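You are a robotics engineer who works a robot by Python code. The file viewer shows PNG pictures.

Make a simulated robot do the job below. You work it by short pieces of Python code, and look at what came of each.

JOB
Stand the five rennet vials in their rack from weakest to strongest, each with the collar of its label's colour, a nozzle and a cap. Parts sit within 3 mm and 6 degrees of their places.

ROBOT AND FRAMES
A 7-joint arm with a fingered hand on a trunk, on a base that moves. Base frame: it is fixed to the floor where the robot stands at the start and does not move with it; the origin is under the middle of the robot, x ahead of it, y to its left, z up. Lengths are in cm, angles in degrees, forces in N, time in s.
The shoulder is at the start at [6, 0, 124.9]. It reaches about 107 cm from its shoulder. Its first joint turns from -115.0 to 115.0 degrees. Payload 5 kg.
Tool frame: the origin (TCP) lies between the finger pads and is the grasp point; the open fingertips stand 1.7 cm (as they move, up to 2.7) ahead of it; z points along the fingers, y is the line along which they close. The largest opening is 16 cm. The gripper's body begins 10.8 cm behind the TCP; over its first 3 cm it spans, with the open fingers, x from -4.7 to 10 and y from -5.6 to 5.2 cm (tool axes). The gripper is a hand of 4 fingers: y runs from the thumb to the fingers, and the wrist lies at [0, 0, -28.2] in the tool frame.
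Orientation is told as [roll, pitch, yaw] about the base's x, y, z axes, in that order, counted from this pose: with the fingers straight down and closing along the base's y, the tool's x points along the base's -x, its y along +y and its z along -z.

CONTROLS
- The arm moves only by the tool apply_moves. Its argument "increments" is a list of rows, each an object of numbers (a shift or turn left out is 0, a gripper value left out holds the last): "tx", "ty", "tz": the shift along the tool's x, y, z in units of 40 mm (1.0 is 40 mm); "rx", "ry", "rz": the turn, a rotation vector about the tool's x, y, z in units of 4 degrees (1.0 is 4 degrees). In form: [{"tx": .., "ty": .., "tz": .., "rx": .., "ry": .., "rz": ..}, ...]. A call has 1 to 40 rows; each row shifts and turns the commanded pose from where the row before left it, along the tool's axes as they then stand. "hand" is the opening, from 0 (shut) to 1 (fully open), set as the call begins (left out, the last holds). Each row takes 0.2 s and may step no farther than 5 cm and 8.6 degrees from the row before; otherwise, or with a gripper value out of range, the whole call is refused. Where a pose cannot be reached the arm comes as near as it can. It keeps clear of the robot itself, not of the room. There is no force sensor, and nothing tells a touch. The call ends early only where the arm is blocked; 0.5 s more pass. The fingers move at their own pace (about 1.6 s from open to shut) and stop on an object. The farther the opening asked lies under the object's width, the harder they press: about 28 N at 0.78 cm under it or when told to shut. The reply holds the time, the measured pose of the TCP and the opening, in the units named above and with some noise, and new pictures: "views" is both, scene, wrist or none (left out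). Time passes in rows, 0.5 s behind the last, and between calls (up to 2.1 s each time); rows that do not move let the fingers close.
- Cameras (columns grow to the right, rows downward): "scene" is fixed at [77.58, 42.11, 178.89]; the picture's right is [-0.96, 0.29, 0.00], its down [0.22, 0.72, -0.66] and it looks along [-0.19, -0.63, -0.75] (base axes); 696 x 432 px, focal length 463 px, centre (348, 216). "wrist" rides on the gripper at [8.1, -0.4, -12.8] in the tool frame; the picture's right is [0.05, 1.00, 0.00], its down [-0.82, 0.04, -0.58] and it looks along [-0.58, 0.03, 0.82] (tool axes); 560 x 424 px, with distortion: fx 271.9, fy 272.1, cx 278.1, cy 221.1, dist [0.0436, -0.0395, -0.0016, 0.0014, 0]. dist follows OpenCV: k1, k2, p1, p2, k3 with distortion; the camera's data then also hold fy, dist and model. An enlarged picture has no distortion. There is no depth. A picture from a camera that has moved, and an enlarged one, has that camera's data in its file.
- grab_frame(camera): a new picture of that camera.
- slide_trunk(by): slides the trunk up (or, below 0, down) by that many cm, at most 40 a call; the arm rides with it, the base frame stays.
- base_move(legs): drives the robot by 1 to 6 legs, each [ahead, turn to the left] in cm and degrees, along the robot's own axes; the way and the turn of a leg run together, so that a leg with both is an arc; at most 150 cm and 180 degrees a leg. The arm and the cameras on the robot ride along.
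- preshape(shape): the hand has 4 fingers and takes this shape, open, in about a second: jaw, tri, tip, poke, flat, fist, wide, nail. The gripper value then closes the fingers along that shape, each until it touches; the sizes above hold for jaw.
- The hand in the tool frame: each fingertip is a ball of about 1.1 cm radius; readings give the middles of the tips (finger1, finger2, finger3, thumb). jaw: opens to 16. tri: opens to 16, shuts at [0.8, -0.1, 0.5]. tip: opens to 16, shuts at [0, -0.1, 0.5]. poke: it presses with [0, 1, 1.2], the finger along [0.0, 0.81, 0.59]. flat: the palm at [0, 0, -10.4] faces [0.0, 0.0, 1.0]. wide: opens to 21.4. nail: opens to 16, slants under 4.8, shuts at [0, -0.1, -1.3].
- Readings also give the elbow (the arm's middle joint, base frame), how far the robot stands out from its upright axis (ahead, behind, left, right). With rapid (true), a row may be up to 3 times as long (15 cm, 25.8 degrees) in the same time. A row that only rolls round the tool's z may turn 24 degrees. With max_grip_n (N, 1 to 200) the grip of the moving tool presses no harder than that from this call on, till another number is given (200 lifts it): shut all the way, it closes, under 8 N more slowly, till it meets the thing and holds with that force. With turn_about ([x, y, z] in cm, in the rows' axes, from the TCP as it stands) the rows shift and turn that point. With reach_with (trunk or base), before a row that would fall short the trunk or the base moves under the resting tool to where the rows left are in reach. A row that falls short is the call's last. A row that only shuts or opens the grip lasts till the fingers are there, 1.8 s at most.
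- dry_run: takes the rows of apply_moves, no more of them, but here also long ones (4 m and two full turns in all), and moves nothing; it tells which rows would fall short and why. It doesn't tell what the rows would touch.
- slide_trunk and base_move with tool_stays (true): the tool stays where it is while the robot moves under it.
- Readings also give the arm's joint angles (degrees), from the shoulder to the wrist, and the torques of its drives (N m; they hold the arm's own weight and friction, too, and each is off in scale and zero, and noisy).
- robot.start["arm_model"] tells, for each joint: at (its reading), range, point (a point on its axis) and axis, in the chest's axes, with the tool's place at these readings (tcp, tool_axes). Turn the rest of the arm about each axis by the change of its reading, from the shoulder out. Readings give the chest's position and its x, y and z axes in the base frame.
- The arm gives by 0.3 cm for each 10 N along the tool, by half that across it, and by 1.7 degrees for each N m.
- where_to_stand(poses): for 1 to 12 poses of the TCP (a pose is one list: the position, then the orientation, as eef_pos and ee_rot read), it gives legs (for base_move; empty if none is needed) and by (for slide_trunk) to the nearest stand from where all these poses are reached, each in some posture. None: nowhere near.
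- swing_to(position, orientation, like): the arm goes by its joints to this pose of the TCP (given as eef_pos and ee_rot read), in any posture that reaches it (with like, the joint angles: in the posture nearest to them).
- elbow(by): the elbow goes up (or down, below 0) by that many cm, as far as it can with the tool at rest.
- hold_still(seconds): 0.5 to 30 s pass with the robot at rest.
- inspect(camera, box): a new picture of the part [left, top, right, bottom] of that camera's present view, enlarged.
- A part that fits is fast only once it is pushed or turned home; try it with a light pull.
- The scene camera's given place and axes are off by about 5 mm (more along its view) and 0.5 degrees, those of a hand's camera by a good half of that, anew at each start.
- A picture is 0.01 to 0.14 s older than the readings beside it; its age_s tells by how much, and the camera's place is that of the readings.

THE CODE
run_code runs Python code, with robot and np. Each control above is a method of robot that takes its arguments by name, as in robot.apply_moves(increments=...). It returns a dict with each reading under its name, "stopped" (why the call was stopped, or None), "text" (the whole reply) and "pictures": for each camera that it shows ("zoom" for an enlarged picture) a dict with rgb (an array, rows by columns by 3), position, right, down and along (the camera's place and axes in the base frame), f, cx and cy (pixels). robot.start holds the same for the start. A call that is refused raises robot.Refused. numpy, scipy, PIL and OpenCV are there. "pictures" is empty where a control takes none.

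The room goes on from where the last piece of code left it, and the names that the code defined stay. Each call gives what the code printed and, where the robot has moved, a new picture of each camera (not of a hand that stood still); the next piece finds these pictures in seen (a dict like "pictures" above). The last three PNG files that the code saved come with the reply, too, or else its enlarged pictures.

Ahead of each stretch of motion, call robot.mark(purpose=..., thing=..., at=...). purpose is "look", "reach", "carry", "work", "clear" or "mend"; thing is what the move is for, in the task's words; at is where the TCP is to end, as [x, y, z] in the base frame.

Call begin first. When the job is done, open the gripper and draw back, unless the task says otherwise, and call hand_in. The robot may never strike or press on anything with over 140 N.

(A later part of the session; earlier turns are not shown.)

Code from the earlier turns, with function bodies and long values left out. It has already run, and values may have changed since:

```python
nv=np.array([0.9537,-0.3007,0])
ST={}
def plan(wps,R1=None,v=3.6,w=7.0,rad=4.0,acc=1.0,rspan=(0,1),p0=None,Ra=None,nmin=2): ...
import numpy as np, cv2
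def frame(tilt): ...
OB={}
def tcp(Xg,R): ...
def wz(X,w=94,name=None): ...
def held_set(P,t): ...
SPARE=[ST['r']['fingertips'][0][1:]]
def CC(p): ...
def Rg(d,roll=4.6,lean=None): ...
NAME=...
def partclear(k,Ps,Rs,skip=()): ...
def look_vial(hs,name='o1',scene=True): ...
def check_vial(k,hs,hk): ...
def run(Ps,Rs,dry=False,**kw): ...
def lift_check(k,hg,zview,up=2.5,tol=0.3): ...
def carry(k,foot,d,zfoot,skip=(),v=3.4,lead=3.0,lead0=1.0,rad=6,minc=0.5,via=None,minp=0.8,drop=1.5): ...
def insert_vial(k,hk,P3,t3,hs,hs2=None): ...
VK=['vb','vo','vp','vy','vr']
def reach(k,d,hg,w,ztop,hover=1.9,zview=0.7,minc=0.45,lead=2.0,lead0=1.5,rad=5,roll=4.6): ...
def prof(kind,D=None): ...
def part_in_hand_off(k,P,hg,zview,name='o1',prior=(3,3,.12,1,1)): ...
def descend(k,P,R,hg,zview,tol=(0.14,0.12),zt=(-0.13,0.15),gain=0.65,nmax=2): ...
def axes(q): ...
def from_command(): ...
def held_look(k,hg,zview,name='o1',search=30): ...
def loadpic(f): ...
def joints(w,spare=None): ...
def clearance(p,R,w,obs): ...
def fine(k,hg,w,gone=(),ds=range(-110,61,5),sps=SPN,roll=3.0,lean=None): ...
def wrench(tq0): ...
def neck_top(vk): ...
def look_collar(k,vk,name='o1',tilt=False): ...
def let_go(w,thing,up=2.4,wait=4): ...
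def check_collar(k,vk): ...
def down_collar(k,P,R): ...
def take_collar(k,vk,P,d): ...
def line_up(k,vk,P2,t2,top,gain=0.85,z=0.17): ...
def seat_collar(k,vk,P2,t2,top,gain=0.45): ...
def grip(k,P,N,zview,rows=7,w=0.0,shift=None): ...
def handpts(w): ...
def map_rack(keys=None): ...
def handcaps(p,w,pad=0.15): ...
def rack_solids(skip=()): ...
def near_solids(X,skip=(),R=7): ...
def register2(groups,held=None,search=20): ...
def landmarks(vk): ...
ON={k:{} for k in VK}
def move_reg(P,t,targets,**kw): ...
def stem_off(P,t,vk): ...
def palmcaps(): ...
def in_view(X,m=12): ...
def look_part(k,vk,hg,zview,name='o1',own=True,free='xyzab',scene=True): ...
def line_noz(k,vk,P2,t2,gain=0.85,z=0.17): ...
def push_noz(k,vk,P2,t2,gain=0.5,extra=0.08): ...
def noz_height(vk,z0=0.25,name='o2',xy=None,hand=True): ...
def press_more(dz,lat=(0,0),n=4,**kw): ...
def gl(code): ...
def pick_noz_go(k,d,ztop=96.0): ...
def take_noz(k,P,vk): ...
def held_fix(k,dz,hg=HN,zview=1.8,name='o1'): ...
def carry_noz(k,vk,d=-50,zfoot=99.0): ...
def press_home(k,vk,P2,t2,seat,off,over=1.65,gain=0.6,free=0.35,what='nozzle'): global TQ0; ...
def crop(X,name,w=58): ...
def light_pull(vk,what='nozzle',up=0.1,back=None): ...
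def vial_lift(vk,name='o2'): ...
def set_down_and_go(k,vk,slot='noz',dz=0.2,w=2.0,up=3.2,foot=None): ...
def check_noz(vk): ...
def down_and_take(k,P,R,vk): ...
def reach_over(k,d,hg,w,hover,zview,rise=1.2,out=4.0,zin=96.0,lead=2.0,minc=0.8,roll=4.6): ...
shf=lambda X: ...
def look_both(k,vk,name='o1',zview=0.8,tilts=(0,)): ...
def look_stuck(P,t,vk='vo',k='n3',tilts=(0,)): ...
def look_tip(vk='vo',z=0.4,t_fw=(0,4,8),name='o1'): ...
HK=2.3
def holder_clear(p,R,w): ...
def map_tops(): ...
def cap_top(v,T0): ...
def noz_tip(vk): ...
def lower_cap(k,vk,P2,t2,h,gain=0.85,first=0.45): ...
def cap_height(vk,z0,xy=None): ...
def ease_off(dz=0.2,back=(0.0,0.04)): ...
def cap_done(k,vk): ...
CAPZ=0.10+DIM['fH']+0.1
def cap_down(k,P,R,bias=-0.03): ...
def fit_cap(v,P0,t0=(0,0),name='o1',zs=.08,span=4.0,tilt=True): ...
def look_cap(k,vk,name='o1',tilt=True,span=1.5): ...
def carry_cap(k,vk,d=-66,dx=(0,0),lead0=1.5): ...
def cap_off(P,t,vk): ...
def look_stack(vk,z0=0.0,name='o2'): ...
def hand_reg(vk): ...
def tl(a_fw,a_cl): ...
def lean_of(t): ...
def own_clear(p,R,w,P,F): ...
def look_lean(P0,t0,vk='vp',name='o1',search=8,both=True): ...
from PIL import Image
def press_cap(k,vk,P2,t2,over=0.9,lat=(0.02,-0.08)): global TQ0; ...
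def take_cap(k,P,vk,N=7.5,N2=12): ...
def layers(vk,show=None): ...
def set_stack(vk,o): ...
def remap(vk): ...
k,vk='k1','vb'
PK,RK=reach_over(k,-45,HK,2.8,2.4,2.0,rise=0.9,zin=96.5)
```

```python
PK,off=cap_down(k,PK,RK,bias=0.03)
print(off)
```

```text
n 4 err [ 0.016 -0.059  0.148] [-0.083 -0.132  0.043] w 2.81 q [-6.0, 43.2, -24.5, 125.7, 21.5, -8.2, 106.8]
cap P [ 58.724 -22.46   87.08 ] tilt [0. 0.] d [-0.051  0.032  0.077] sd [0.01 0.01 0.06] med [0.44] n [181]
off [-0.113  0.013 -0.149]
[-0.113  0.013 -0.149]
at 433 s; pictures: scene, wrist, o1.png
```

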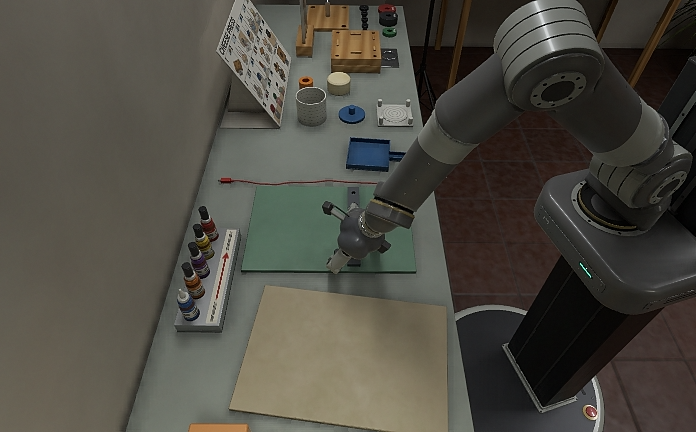

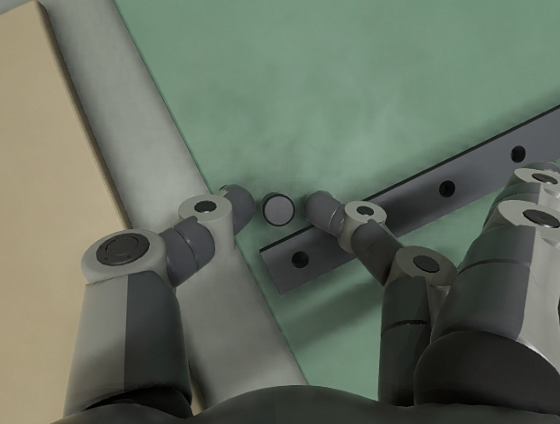

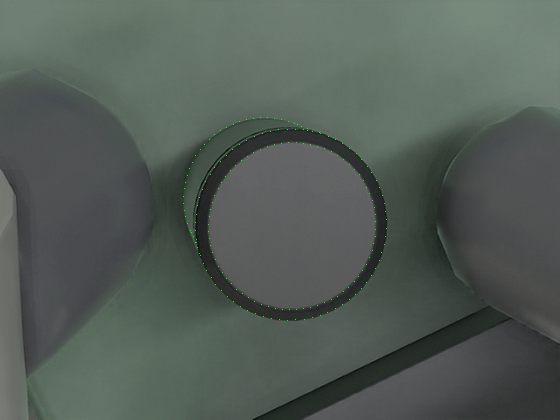

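```python
P2,t2=take_cap(k,PK,vk)
LY={j:layers(j) for j in VK}
for j in VK: set_stack(j,LY[j])
```

```text
w 1.57 [[3.0, 10.05, 0.19], [0.03, 1.74, 0.57], [-3.0, 10.22, 0.1], [0.06, -1.86, 0.35]]
w 1.47 [[3.0, 9.45, 0.4], [-0.03, 1.66, 0.53], [-2.91, 9.5, 0.51], [-0.07, -1.8, 0.4]]
top 25.0 0.68 lean [ 0.2 -0.2] [(np.float64(19.8), 0.0, 0.25), (np.float64(19.8), 0.0, 0.5), (np.float64(19.7), 0.25, 0.0)]
foot moved [-0.044  0.139  0.066] grip point in tool [-0.11   0.039  0.66 ]
vb {'vial': [0.08, -0.05], 'collar': [0.08, -0.02], 'noz': [0.04, -0.06]} [0.43 0.26 1.02]
vo {'vial': [-0.02, -0.12], 'collar': [0.06, -0.15], 'noz': [-0.04, -0.06], 'cap': [-0.04, -0.11]} [0.33 0.22 0.64 0.68]
vp {'vial': [-0.09, -0.12], 'collar': [-0.12, -0.18], 'noz': [-0.1, -0.08], 'cap': [-0.1, -0.14]} [0.27 0.3  0.53 0.59]
vy {'vial': [0.11, 0.06], 'collar': [0.03, 0.14], 'noz': [0.09, 0.12], 'cap': [0.09, 0.06]} [0.41 0.23 0.52 0.7 ]
vr {'vial': [0.03, 0.14], 'collar': [0.01, 0.19], 'noz': [0.02, 0.21], 'cap': [0.03, 0.15]} [0.28 0.23 0.53 0.61]
at 436 s; pictures: scene, wrist, o1.png
```

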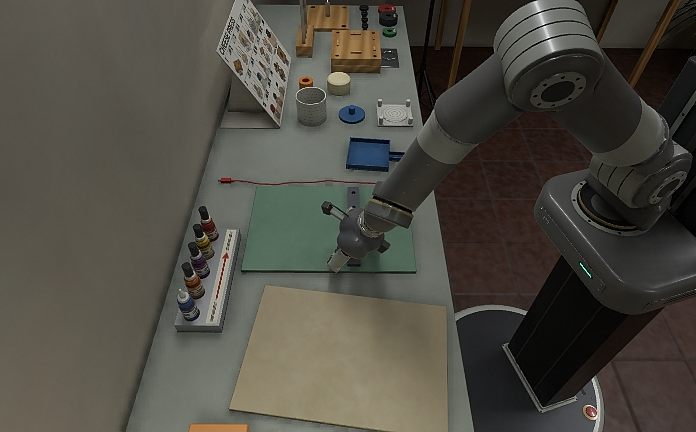

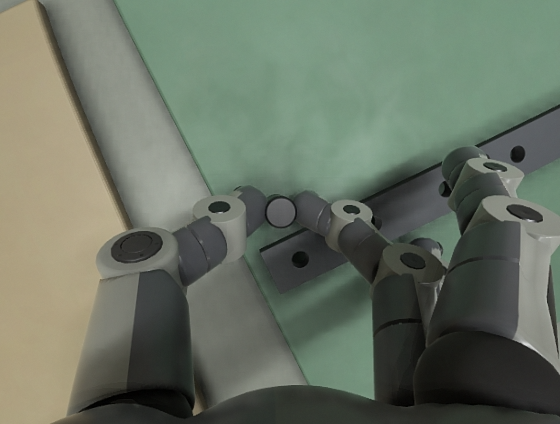

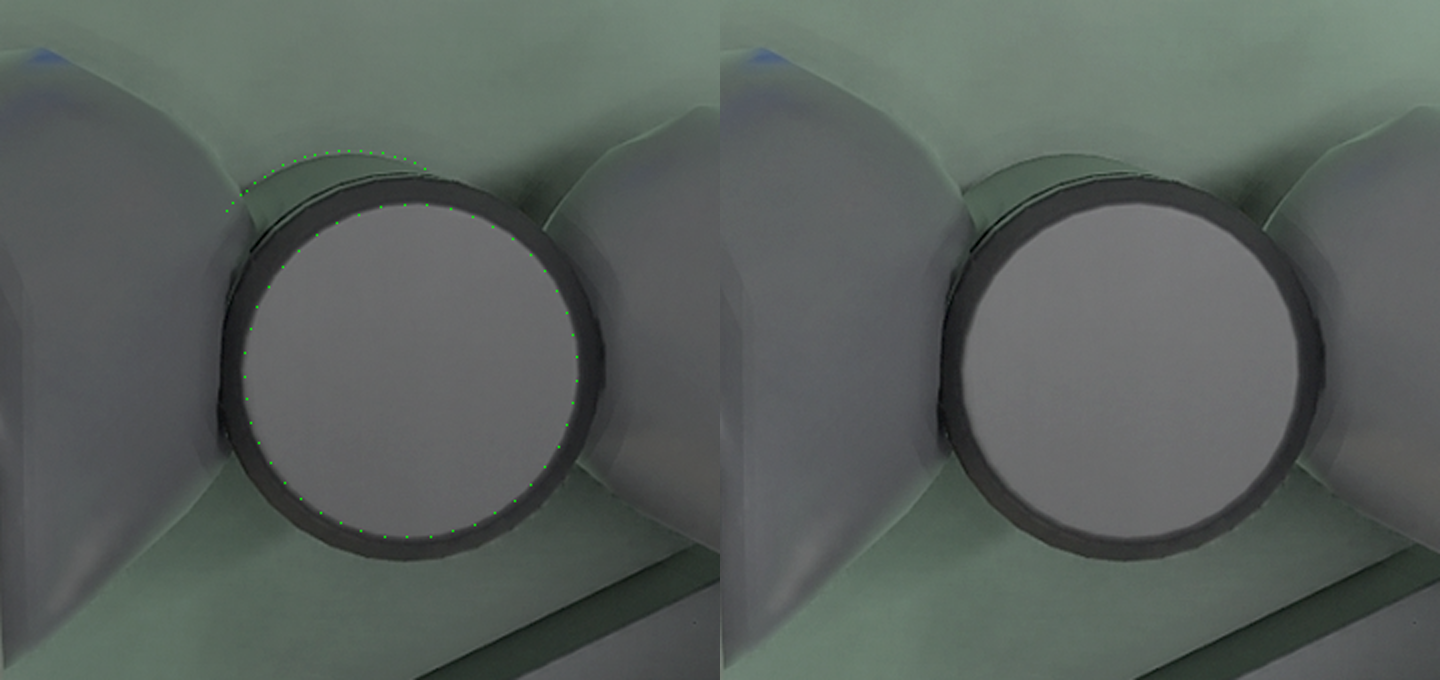

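```python
def carry_cap(k,vk,d=-66,dx=(0,0),lead0=1.5):
    robot.mark(purpose='carry',thing='cap for the '+NAME[vk],at=tcp(neck_top(vk)+[0,0,CAPZ+HK],Rg(d)).tolist())
    SPARE[0]=tuple(ST['r']['fingertips'][0][1:]); own=(vk,'c'+vk[1],ON[vk]['noz'])
    carry(k,noz_tip(vk)+[dx[0],dx[1],0.85],d,101.6,skip=own,lead=1.0,lead0=lead0,rad=5,minc=0.8,minp=0.8,drop=0.9)
    return look_cap(k,vk)
P2,t2=carry_cap(k,vk,d=-54,dx=(0.05,-0.03),lead0=4.5)
```

```text
clear hand (2.11, 'wall', 50) part (2.84, 'n3')
18 every row is in reach
n 18 err [-0.141  0.117 -0.106] [ 0.142 -0.073  0.319] w 1.47 q [-9.2, 75.4, -45.4, 36.0, 2.6, 71.6, 114.7]
reg [-0.   -0.06  0.    0.1  -0.02  0.09] [(159, 0.31), (319, 0.26), (335, 0.28), (273, 0.4), (196, 0.3)]
top 24.8 0.46 lean [-0.  -0.6] [(np.float64(21.0), -0.5, 0.5), (np.float64(21.0), -0.25, 0.25), (np.float64(20.8), -0.25, 0.5)]
cap foot - nozzle axis [-0.036 -0.024] above tip 0.79 above seat 3.18 top - axis [-0.013 -0.004] in tool [-0.058  0.052  0.622]
at 440 s; pictures: scene, wrist, o1.png
```

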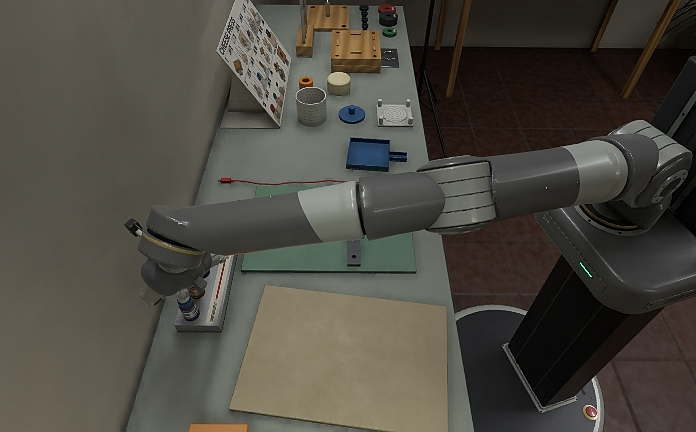

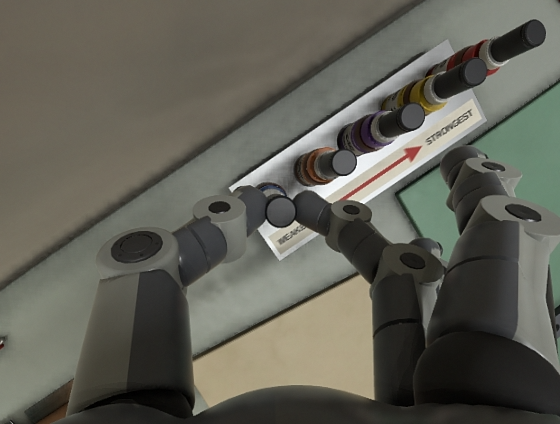

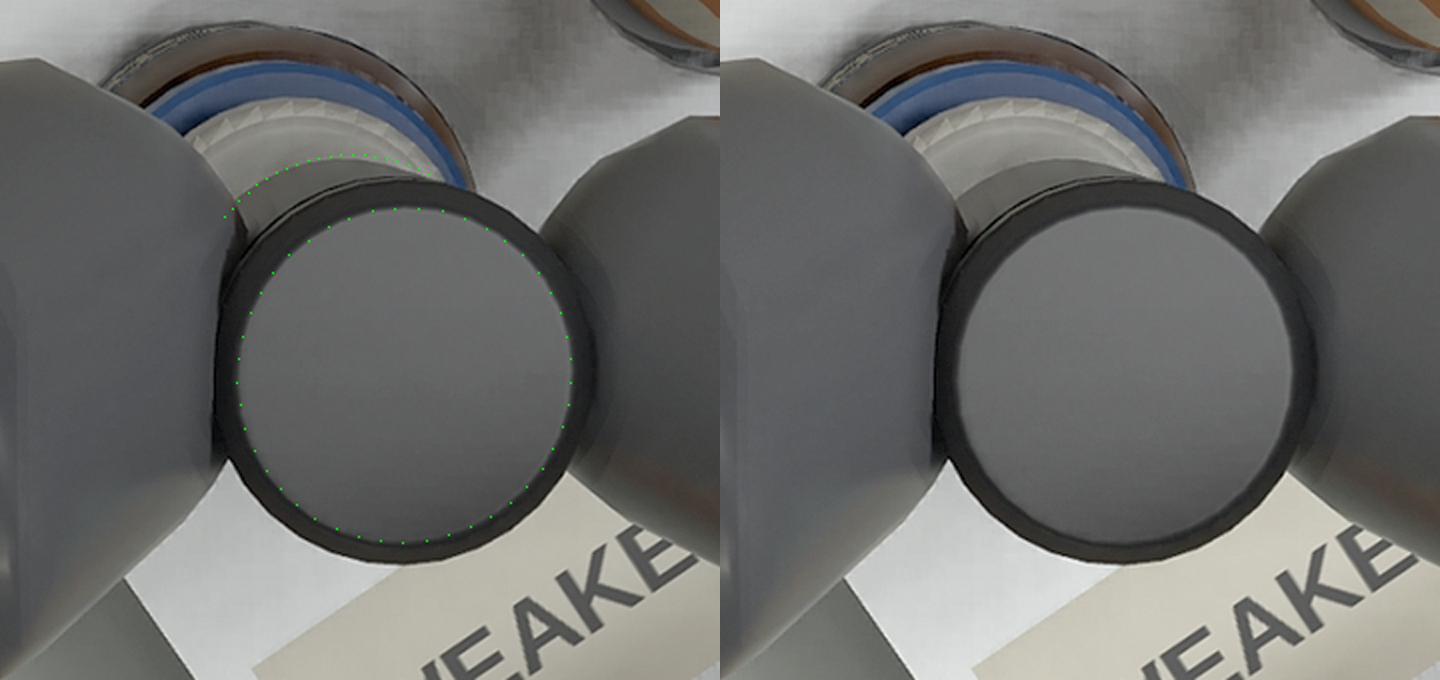

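```python
P2,t2=lower_cap(k,vk,P2,t2,0.5,gain=0.0,first=0.6)
crop(OB[vk][1]+[0,0,9],'a')
```

```text
n 6 err [ 0.18  -0.259 -0.029] [ 0.001 -0.232 -0.012] w 1.47 q [-9.0, 77.4, -44.9, 35.8, 3.4, 69.4, 116.2]
tq [0.54, -42.54, -8.1, -10.39, -0.47, -0.46, -0.19]
reg [-0.02  0.1  -0.06 -0.04  0.06  0.07] [(151, 0.61), (310, 0.34), (328, 0.29), (231, 0.39), (175, 0.28)]
top 25.0 0.37 lean [-2.1 -0.2] [(np.float64(22.8), -1.5, -1.25), (np.float64(22.4), -1.25, -1.5), (np.float64(22.3), -1.5, -1.0)]
cap foot - nozzle axis [ 0.119 -0.217] above tip -1.8 above seat 0.59 top - axis [ 0.062 -0.117] in tool [-0.001  0.047  0.613]
at 441 s; pictures: scene, wrist, o1.png, a.png
```

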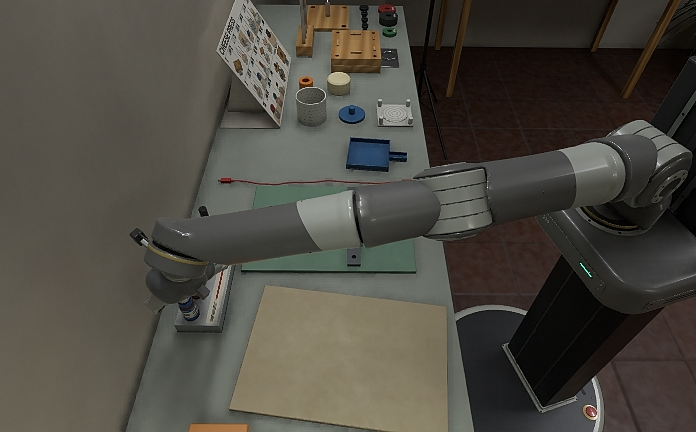

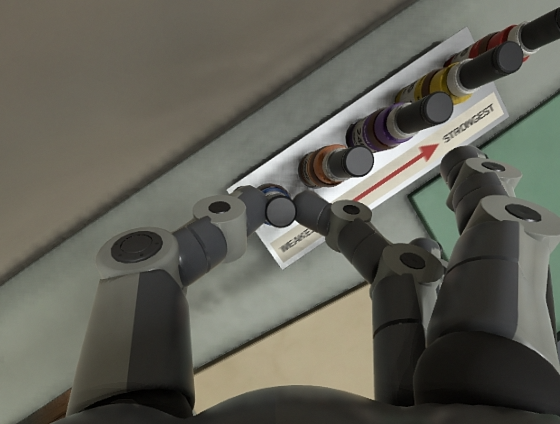

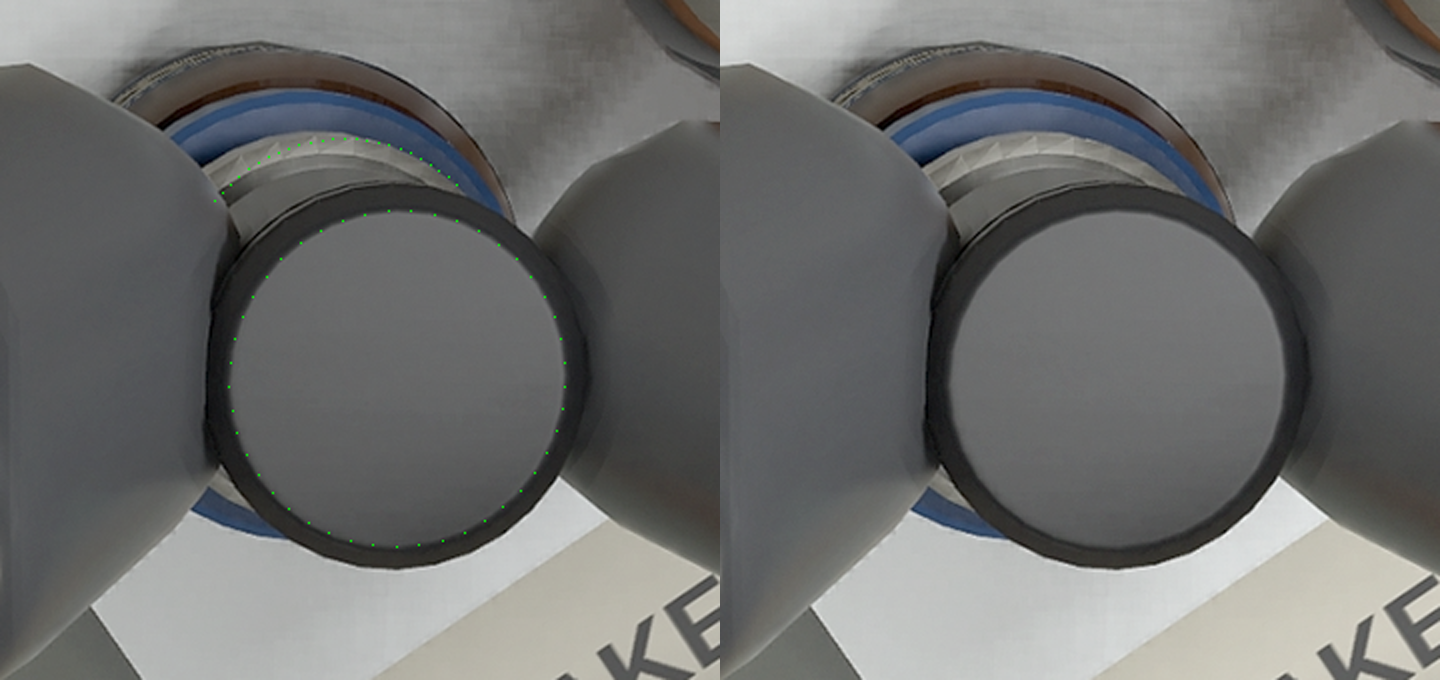

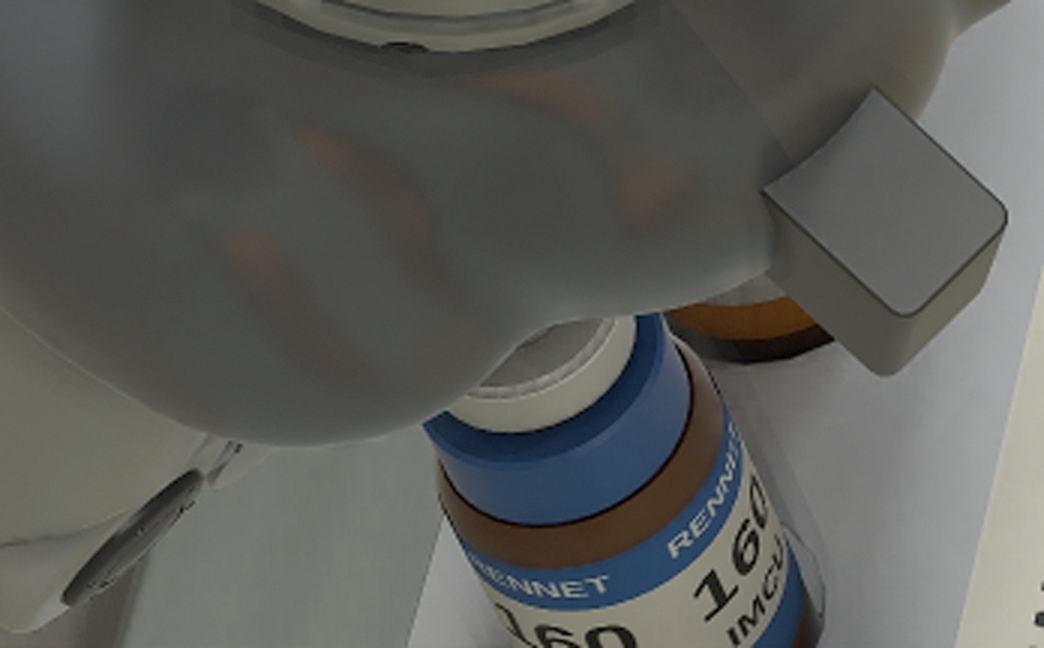

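```python
top=(P2+frame(t2)[:,2]*3.1-noz_tip(vk))[:2]
P2=np.r_[noz_tip(vk)[:2]+top*1.6,P2[2]]; t2=np.zeros(2)
print(cap_off(P2,t2,vk), ST['r']['fingertips'])
P2,t2,F=press_cap(k,vk,P2,t2,over=0.8)
```

```text
[ 0.099 -0.186] [[3.0, 9.45, 0.4], [-0.03, 1.66, 0.53], [-2.91, 9.5, 0.51], [-0.07, -1.8, 0.4]]
n 5 err [-0.038  0.179  0.772] [-0.209 -0.278  0.095] w 1.51 q [-9.1, 78.0, -44.8, 35.8, 3.6, 68.4, 116.9]
force [0.87 7.17 3.   3.   0.87 0.7  0.19] 9.4 above nominal seat [-0.02  0.1  -0.03] w 1.51 [[3.0, 9.45, 0.4], [-0.03, 1.66, 0.53], [-2.91, 9.5, 0.51], [0.09, -1.77, 0.37]]
reg [-0.03 -0.04  0.04  0.01 -0.01  0.09] [(146, 1.03), (316, 0.27), (327, 0.29), (223, 0.43), (159, 0.31)]
top 24.9 0.45 lean [-0. -0.] []
cap foot - nozzle axis [ 0.048 -0.024] above tip -2.46 above seat -0.07 top - axis [ 0.048 -0.024] in tool [-0.021  0.093  0.513]
at 443 s; pictures: scene, wrist, o1.png, a.png
```

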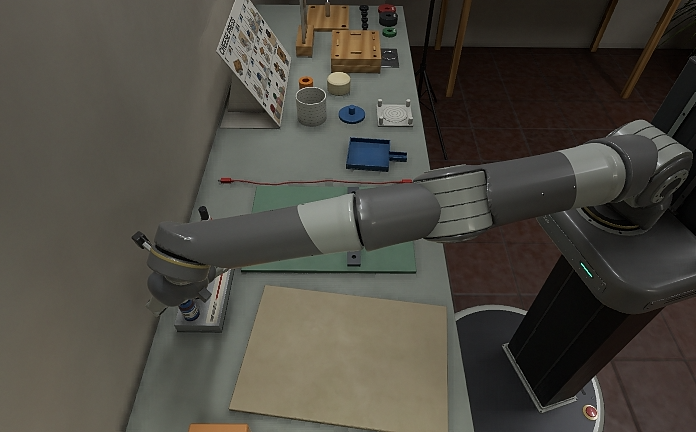

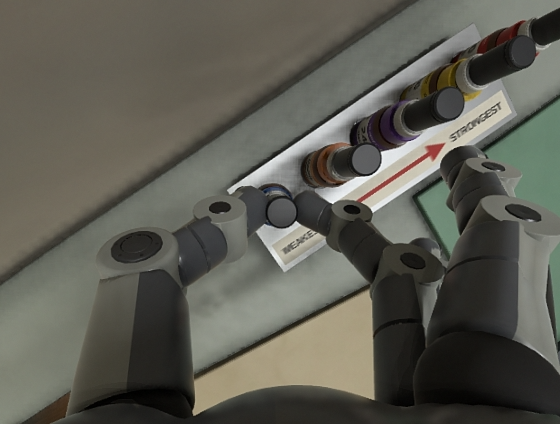

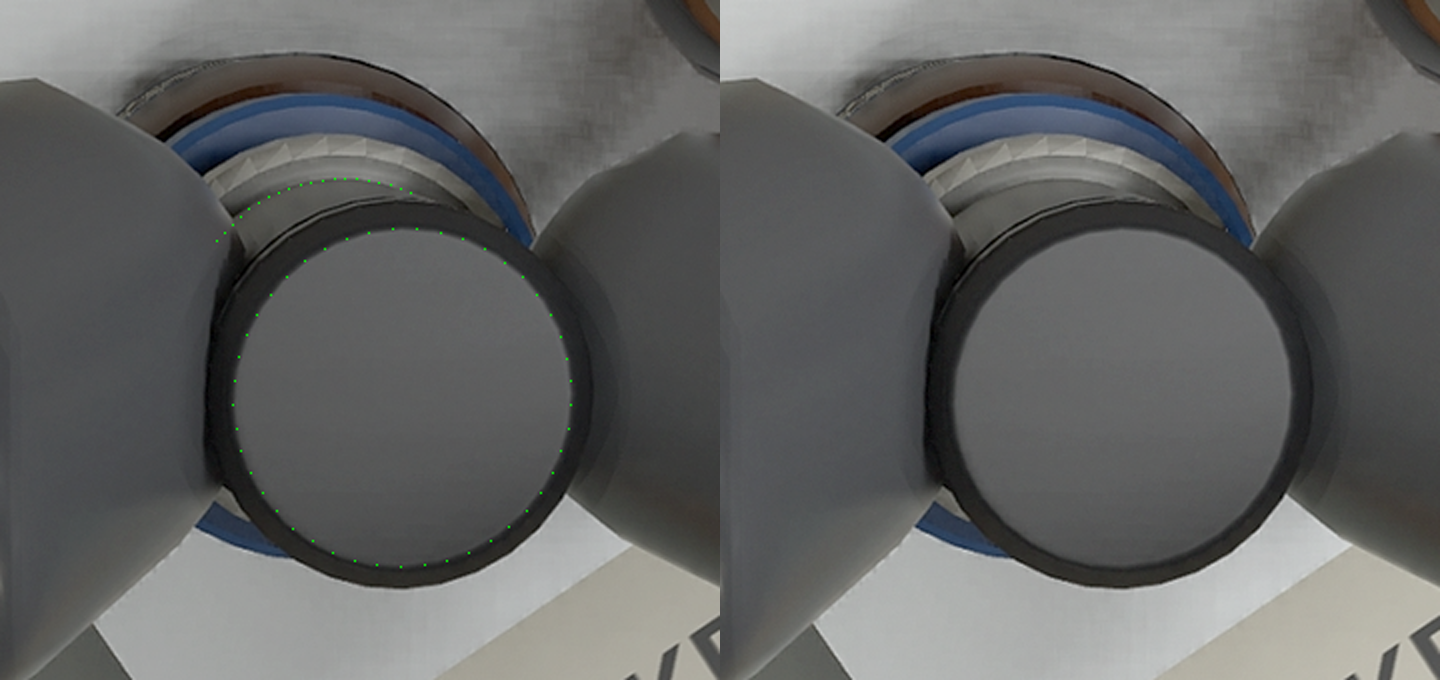

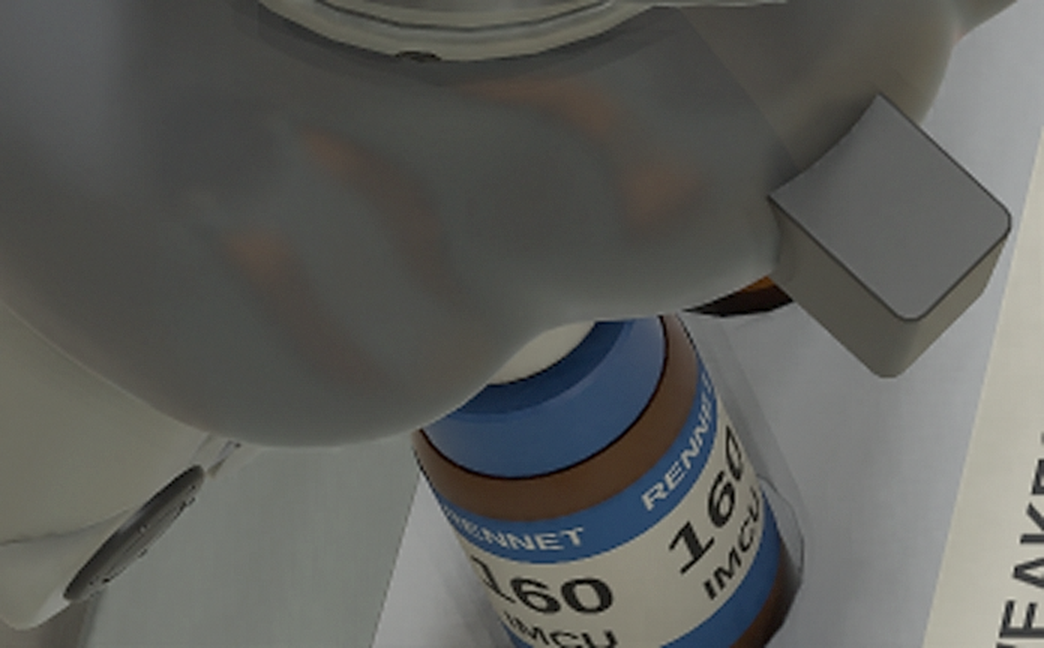

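```python
press_more(0.25,lat=(0,-0.02),n=2)
held_set(neck_top(vk)+[0,0,CAPZ]-ST['shift'],np.zeros(2)); P2,t2=look_cap(k,vk,tilt=False); A0=crop(OB[vk][1]+[0,0,6],'a')
```

```text
n 2 err [0.006 0.337 0.907] [-0.186 -0.447  0.032] w 1.54 q [-9.4, 77.9, -44.8, 36.4, 3.7, 67.7, 117.2]
force [-1.71 11.72  5.33  3.97  1.56  1.3   0.  ] 15.0 [-0.03, 1.66, 0.53] [0.09, -1.77, 0.37] [93.7, -16.02, 98.72]
reg [ 0.06 -0.03  0.04  0.08  0.14  0.02] [(162, 1.11), (317, 0.31), (328, 0.3), (224, 0.46), (161, 0.36)]
top 24.9 0.29 lean [ 0. -0.] []
cap foot - nozzle axis [-0.005  0.031] above tip -2.41 above seat -0.02 top - axis [-0.005  0.031] in tool [0.046 0.096 0.378]
at 443 s; pictures: scene, wrist, o1.png, a.png
```

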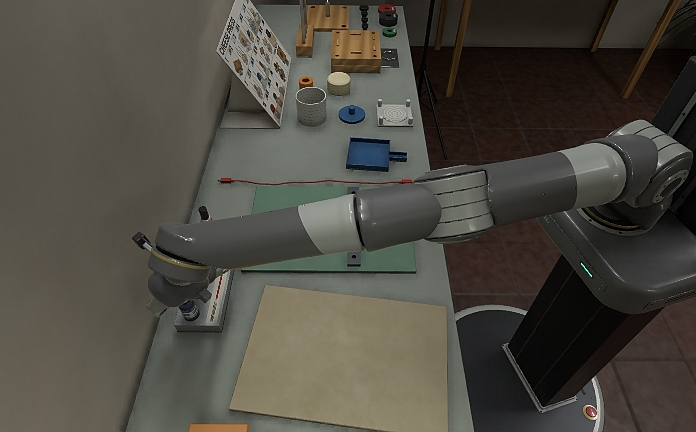

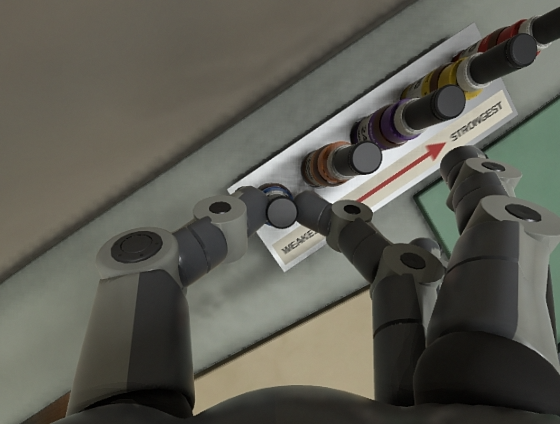

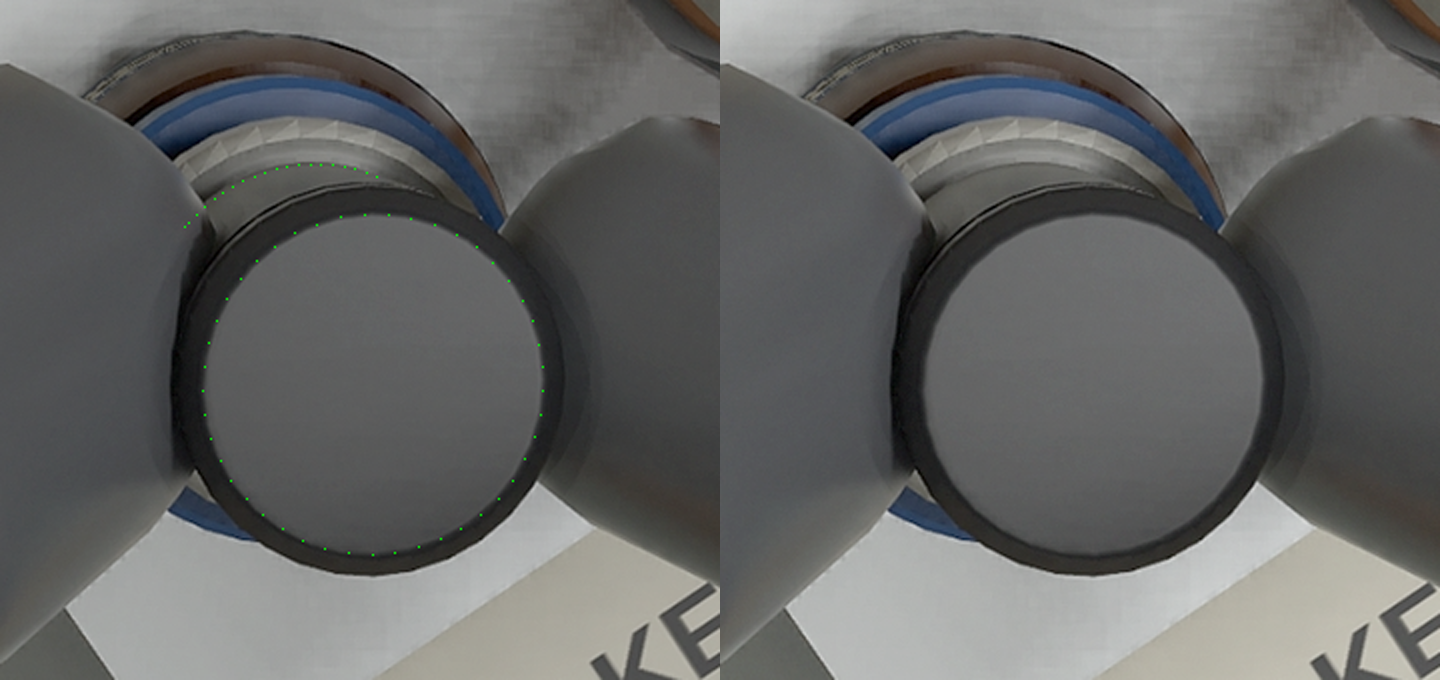

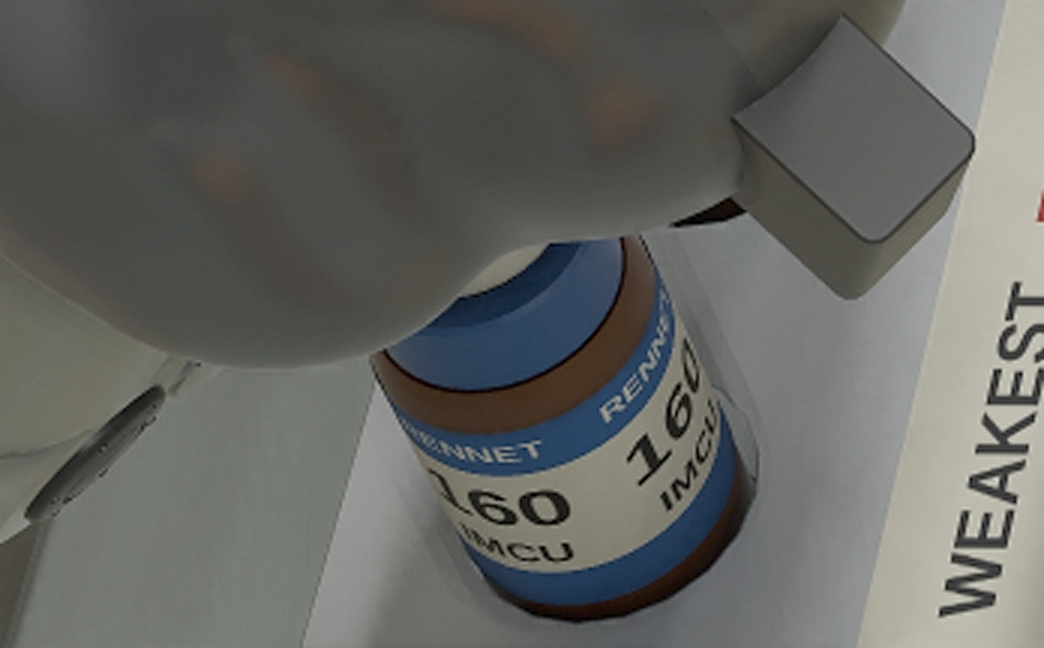

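```python
light_pull(vk,what='cap',up=0.22,back=np.array([0,0.12]))
print('tcp - seat',(np.array(ST['r']['eef_pos'])-ST['seatp']).round(2))
print(vial_lift(vk)); A1=crop(OB[vk][1]+[0,0,6],'a')
v=wz(neck_top(vk)+[0,0,2.5]); Image.fromarray(v['rgb']).save('o2.png')
```

```text
n 4 err [0.07  0.202 0.083] [-0.06  -0.093 -0.007] w 1.53 q [-9.8, 77.0, -44.8, 37.6, 3.9, 67.4, 117.0]
torque change [-0.59 -1.97 -0.02  0.17 -0.08 -0.25  0.2 ] [-0.03, 1.66, 0.53] [0.09, -1.77, 0.37]
tcp - seat [0.   0.29 0.2 ]
  collar moved [0.01 0.   0.1 ] [0.47] [21]
  collar moved [0.01 0.   0.14] [0.71] [20]
  collar moved [0.  0.  0.5] [nan] [0]
[0.007 0.002 0.097]
at 445 s; pictures: scene, wrist, a.png, o2.png
```

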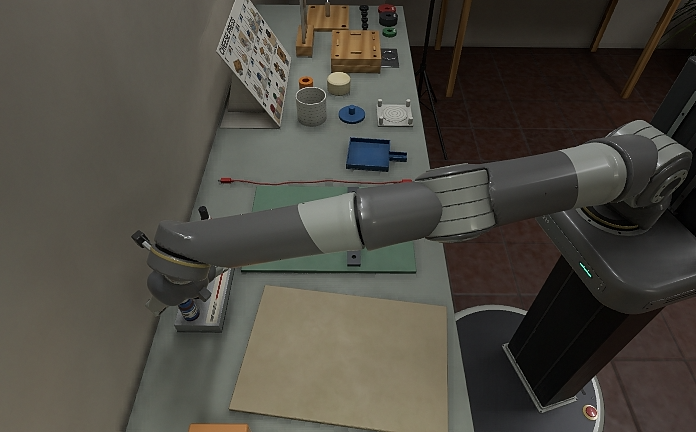

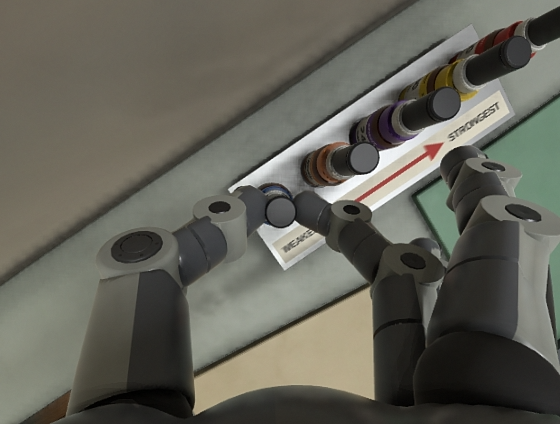

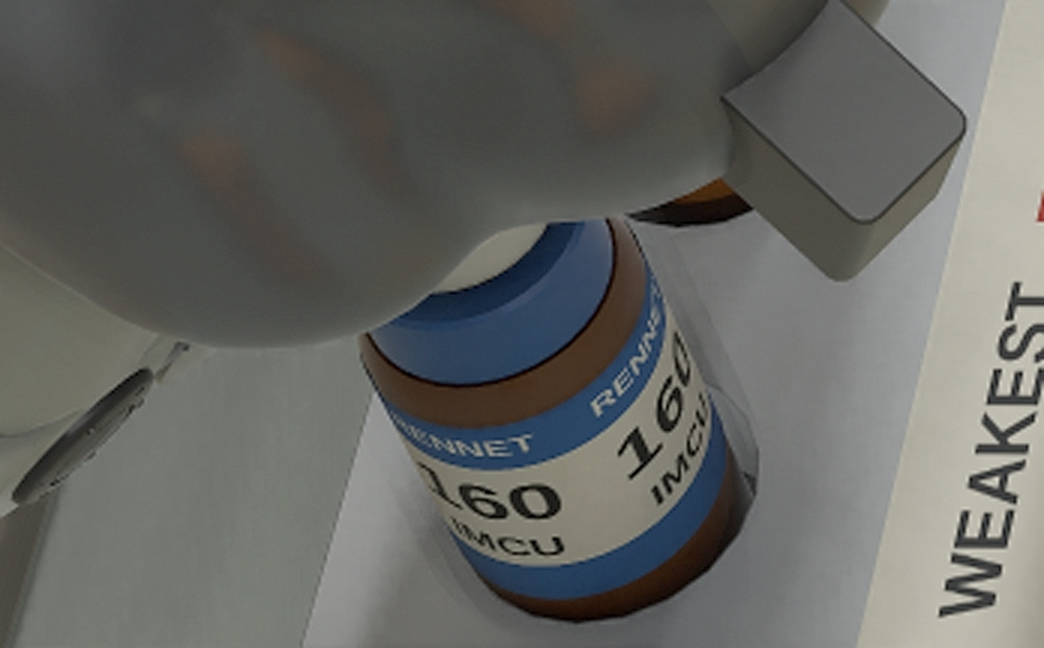

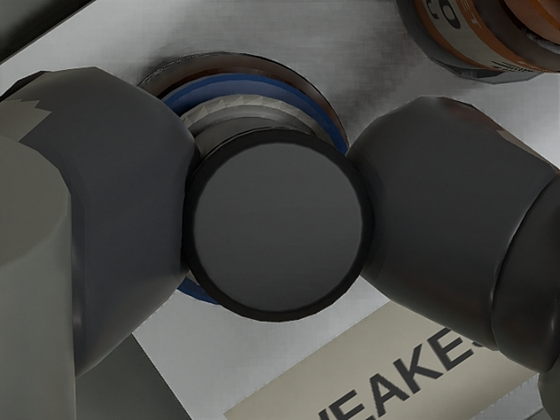

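```python
from_command(); run(np.array([ST['p']+[-0.02,0,-0.2]]),[ST['R']],quiet=True)
cap_done(k,vk)
```

```text
n 8 err [-0.333  0.041  0.054] [0.013 0.125 0.074] w 2.78 q [-10.2, 74.1, -45.2, 38.4, 2.8, 69.8, 115.1]
vb {'vial': [0.14, -0.03], 'collar': [0.13, -0.0], 'noz': [0.12, -0.03], 'cap': [0.12, -0.06]} [0.43 0.26 1.09 0.19]
scene: cap - seat [-0.01 -0.    0.02] tilt [ 0.1 -0.4] [0.19] [47]
at 448 s; pictures: scene, wrist, a.png
```

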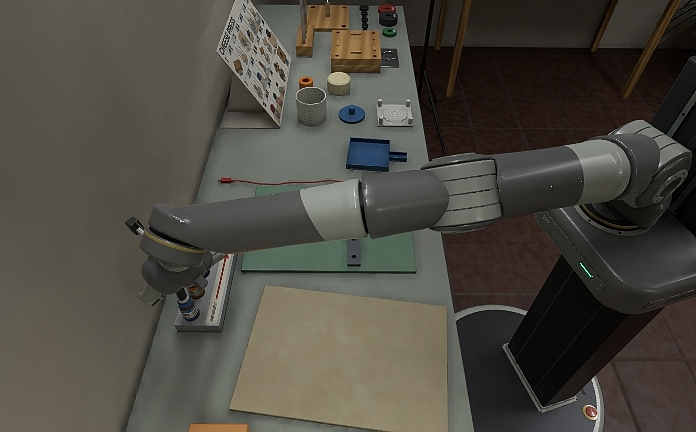

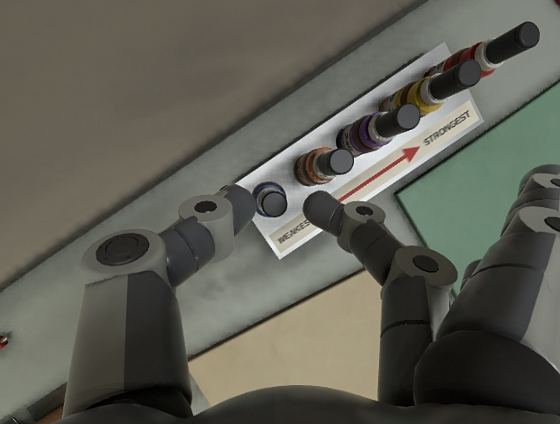

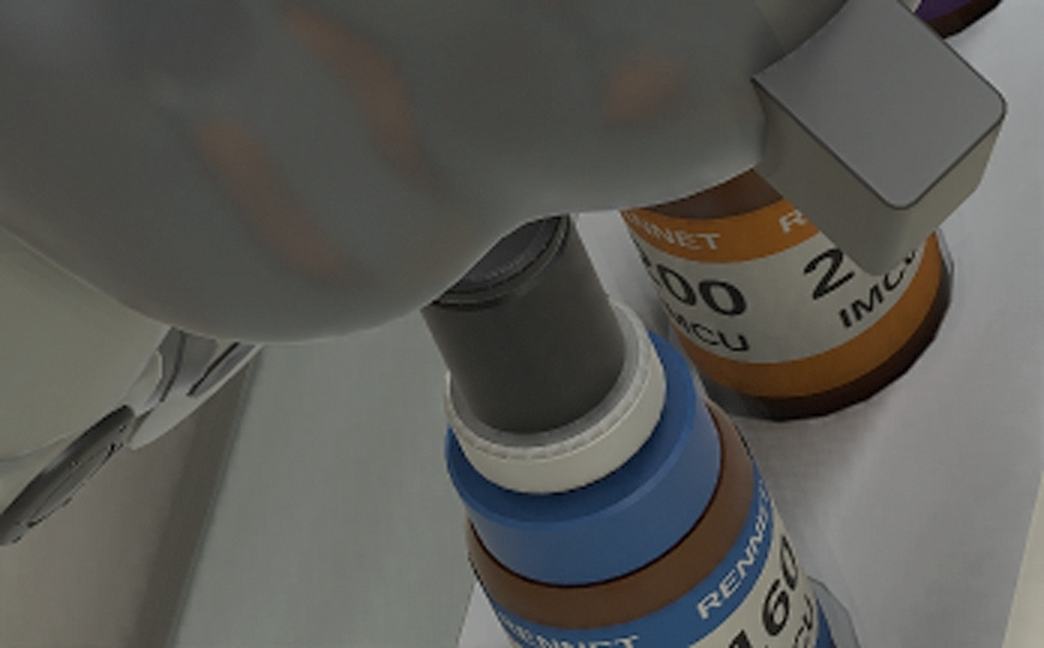

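```python
p0=ST['p'].copy(); u=-np.array([nv[0],nv[1],0.])
W=7.5
Ps,Rs=plan([p0+u*4+[0,0,2.2],p0+u*28+[0,0,8]],v=3.6,acc=1.0,rad=5)
T=0.25+0.2*np.arange(len(Ps)+1); PP=np.vstack([p0,Ps]); res=[]
for t in np.arange(0,T[-1],0.05):
    p=np.array([np.interp(t,T,PP[:,i]) for i in range(3)]); w=min(W,2.8+10*t)
    res.append(clearance(p,ST['R'],w,OB)+(round(t,2),round(w,1)))
print(min(res,key=lambda a:a[0]),res[:14]); print(run(Ps,Rs,dry=True))
```

```text
(2.06, 'k1', np.float64(0.0), np.float64(2.8)) [(2.06, 'k1', np.float64(0.0), np.float64(2.8)), (2.2, 'k1', np.float64(0.05), np.float64(3.3)), (2.38, 'k1', np.float64(0.1), np.float64(3.8)), (2.43, 'k3', np.float64(0.15), np.float64(4.3)), (2.36, 'k3', np.float64(0.2), np.float64(4.8)), (2.35, 'k3', np.float64(0.25), np.float64(5.3)), (2.44, 'k3', np.float64(0.3), np.float64(5.8)), (2.59, 'k3', np.float64(0.35), np.float64(6.3)), (2.74, 'k3', np.float64(0.4), np.float64(6.8)), (2.92, 'k3', np.float64(0.45), np.float64(7.3)), (3.3, 'k3', np.float64(0.5), 7.5), (3.65, 'k1', np.float64(0.55), 7.5), (3.68, 'k1', np.float64(0.6), 7.5), (3.76, 'k1', np.float64(0.65), 7.5)]
12 every row is in reach
every row is in reach
fingertips at the last pose, as now bent (base frame): [[58.1, -16.4, 114.1], [65.1, -9.2, 110.2], [54.9, -12.2, 111.3], [69.0, -6.2, 110.0]]
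at 448 s; pictures: scene, wrist
```

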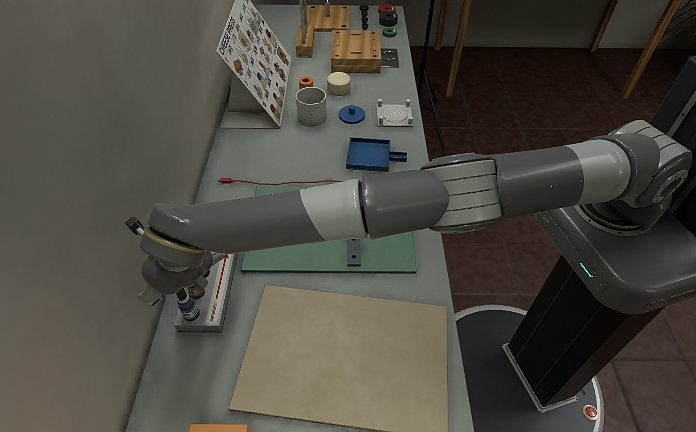

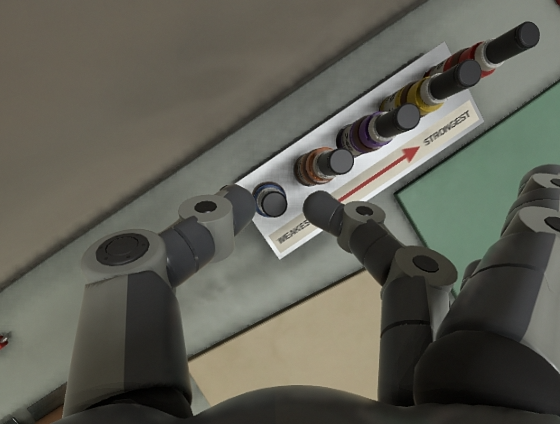

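```python
def chk(W):
    res=[]
    for t in np.arange(0,T[-1],0.05):
        p=np.array([np.interp(t,T+0.1,PP[:,i]) for i in range(3)]); res.append(clearance(p,ST['R'],min(W,2.8+11*t),OB))
    return min(res,key=lambda a:a[0])
try:
    c=chk(16); print(c); W=16 if c[0]>1.5 else 7.5
except Exception as e: print(e); W=7.5
robot.mark(purpose='clear',thing='finished rack of vials',at=Ps[-1].tolist())
run(Ps,Rs,hand=W/16)
LY={j:layers(j) for j in VK}
for j in VK: set_stack(j,LY[j])
map_tops()
crop(np.array([90.3,-26.7,94]),'a',w=210)
crop(np.array([92.3,-20.5,94]),'o1',w=110)
crop(np.array([87.8,-34.3,94]),'o2',w=100)
```

```text
(2.06, 'k1')
n 12 err [0.062 0.168 0.003] [-0.088 -0.184 -0.019] w 15.97 q [-52.6, 36.4, -61.0, 111.4, 1.6, 40.8, 124.2]
vb {'vial': [0.14, -0.03], 'collar': [0.12, -0.0], 'noz': [0.11, 0.01], 'cap': [0.11, -0.05]} [0.38 0.24 0.58 0.64]
vo {'vial': [-0.02, -0.12], 'collar': [0.06, -0.15], 'noz': [-0.04, -0.06], 'cap': [-0.03, -0.11]} [0.34 0.25 0.64 0.69]
vp {'vial': [-0.09, -0.12], 'collar': [-0.12, -0.18], 'noz': [-0.1, -0.08], 'cap': [-0.1, -0.14]} [0.25 0.3  0.53 0.61]
vy {'vial': [0.11, 0.06], 'collar': [0.03, 0.14], 'noz': [0.09, 0.12], 'cap': [0.09, 0.06]} [0.41 0.25 0.54 0.67]
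vr {'vial': [0.03, 0.14], 'collar': [0.01, 0.19], 'noz': [0.03, 0.2], 'cap': [0.03, 0.15]} [0.28 0.23 0.53 0.62]
vb cap foot - neck top [-0.01 -0.    0.97] tilt [-0.1 -0.6] [0.34] [213]
vo cap foot - neck top [-0.01 -0.    0.96] tilt [-0.4 -0.3] [0.37] [211]
vp cap foot - neck top [-0.   -0.    0.98] tilt [ 0.  -0.2] [0.37] [212]
vy cap foot - neck top [-0.01 -0.    0.97] tilt [-0.2 -0.1] [0.37] [211]
vr cap foot - neck top [-0.   -0.    0.96] tilt [-0.3 -0. ] [0.32] [209]
at 451 s; pictures: scene, wrist, a.png, o1.png, o2.png
```

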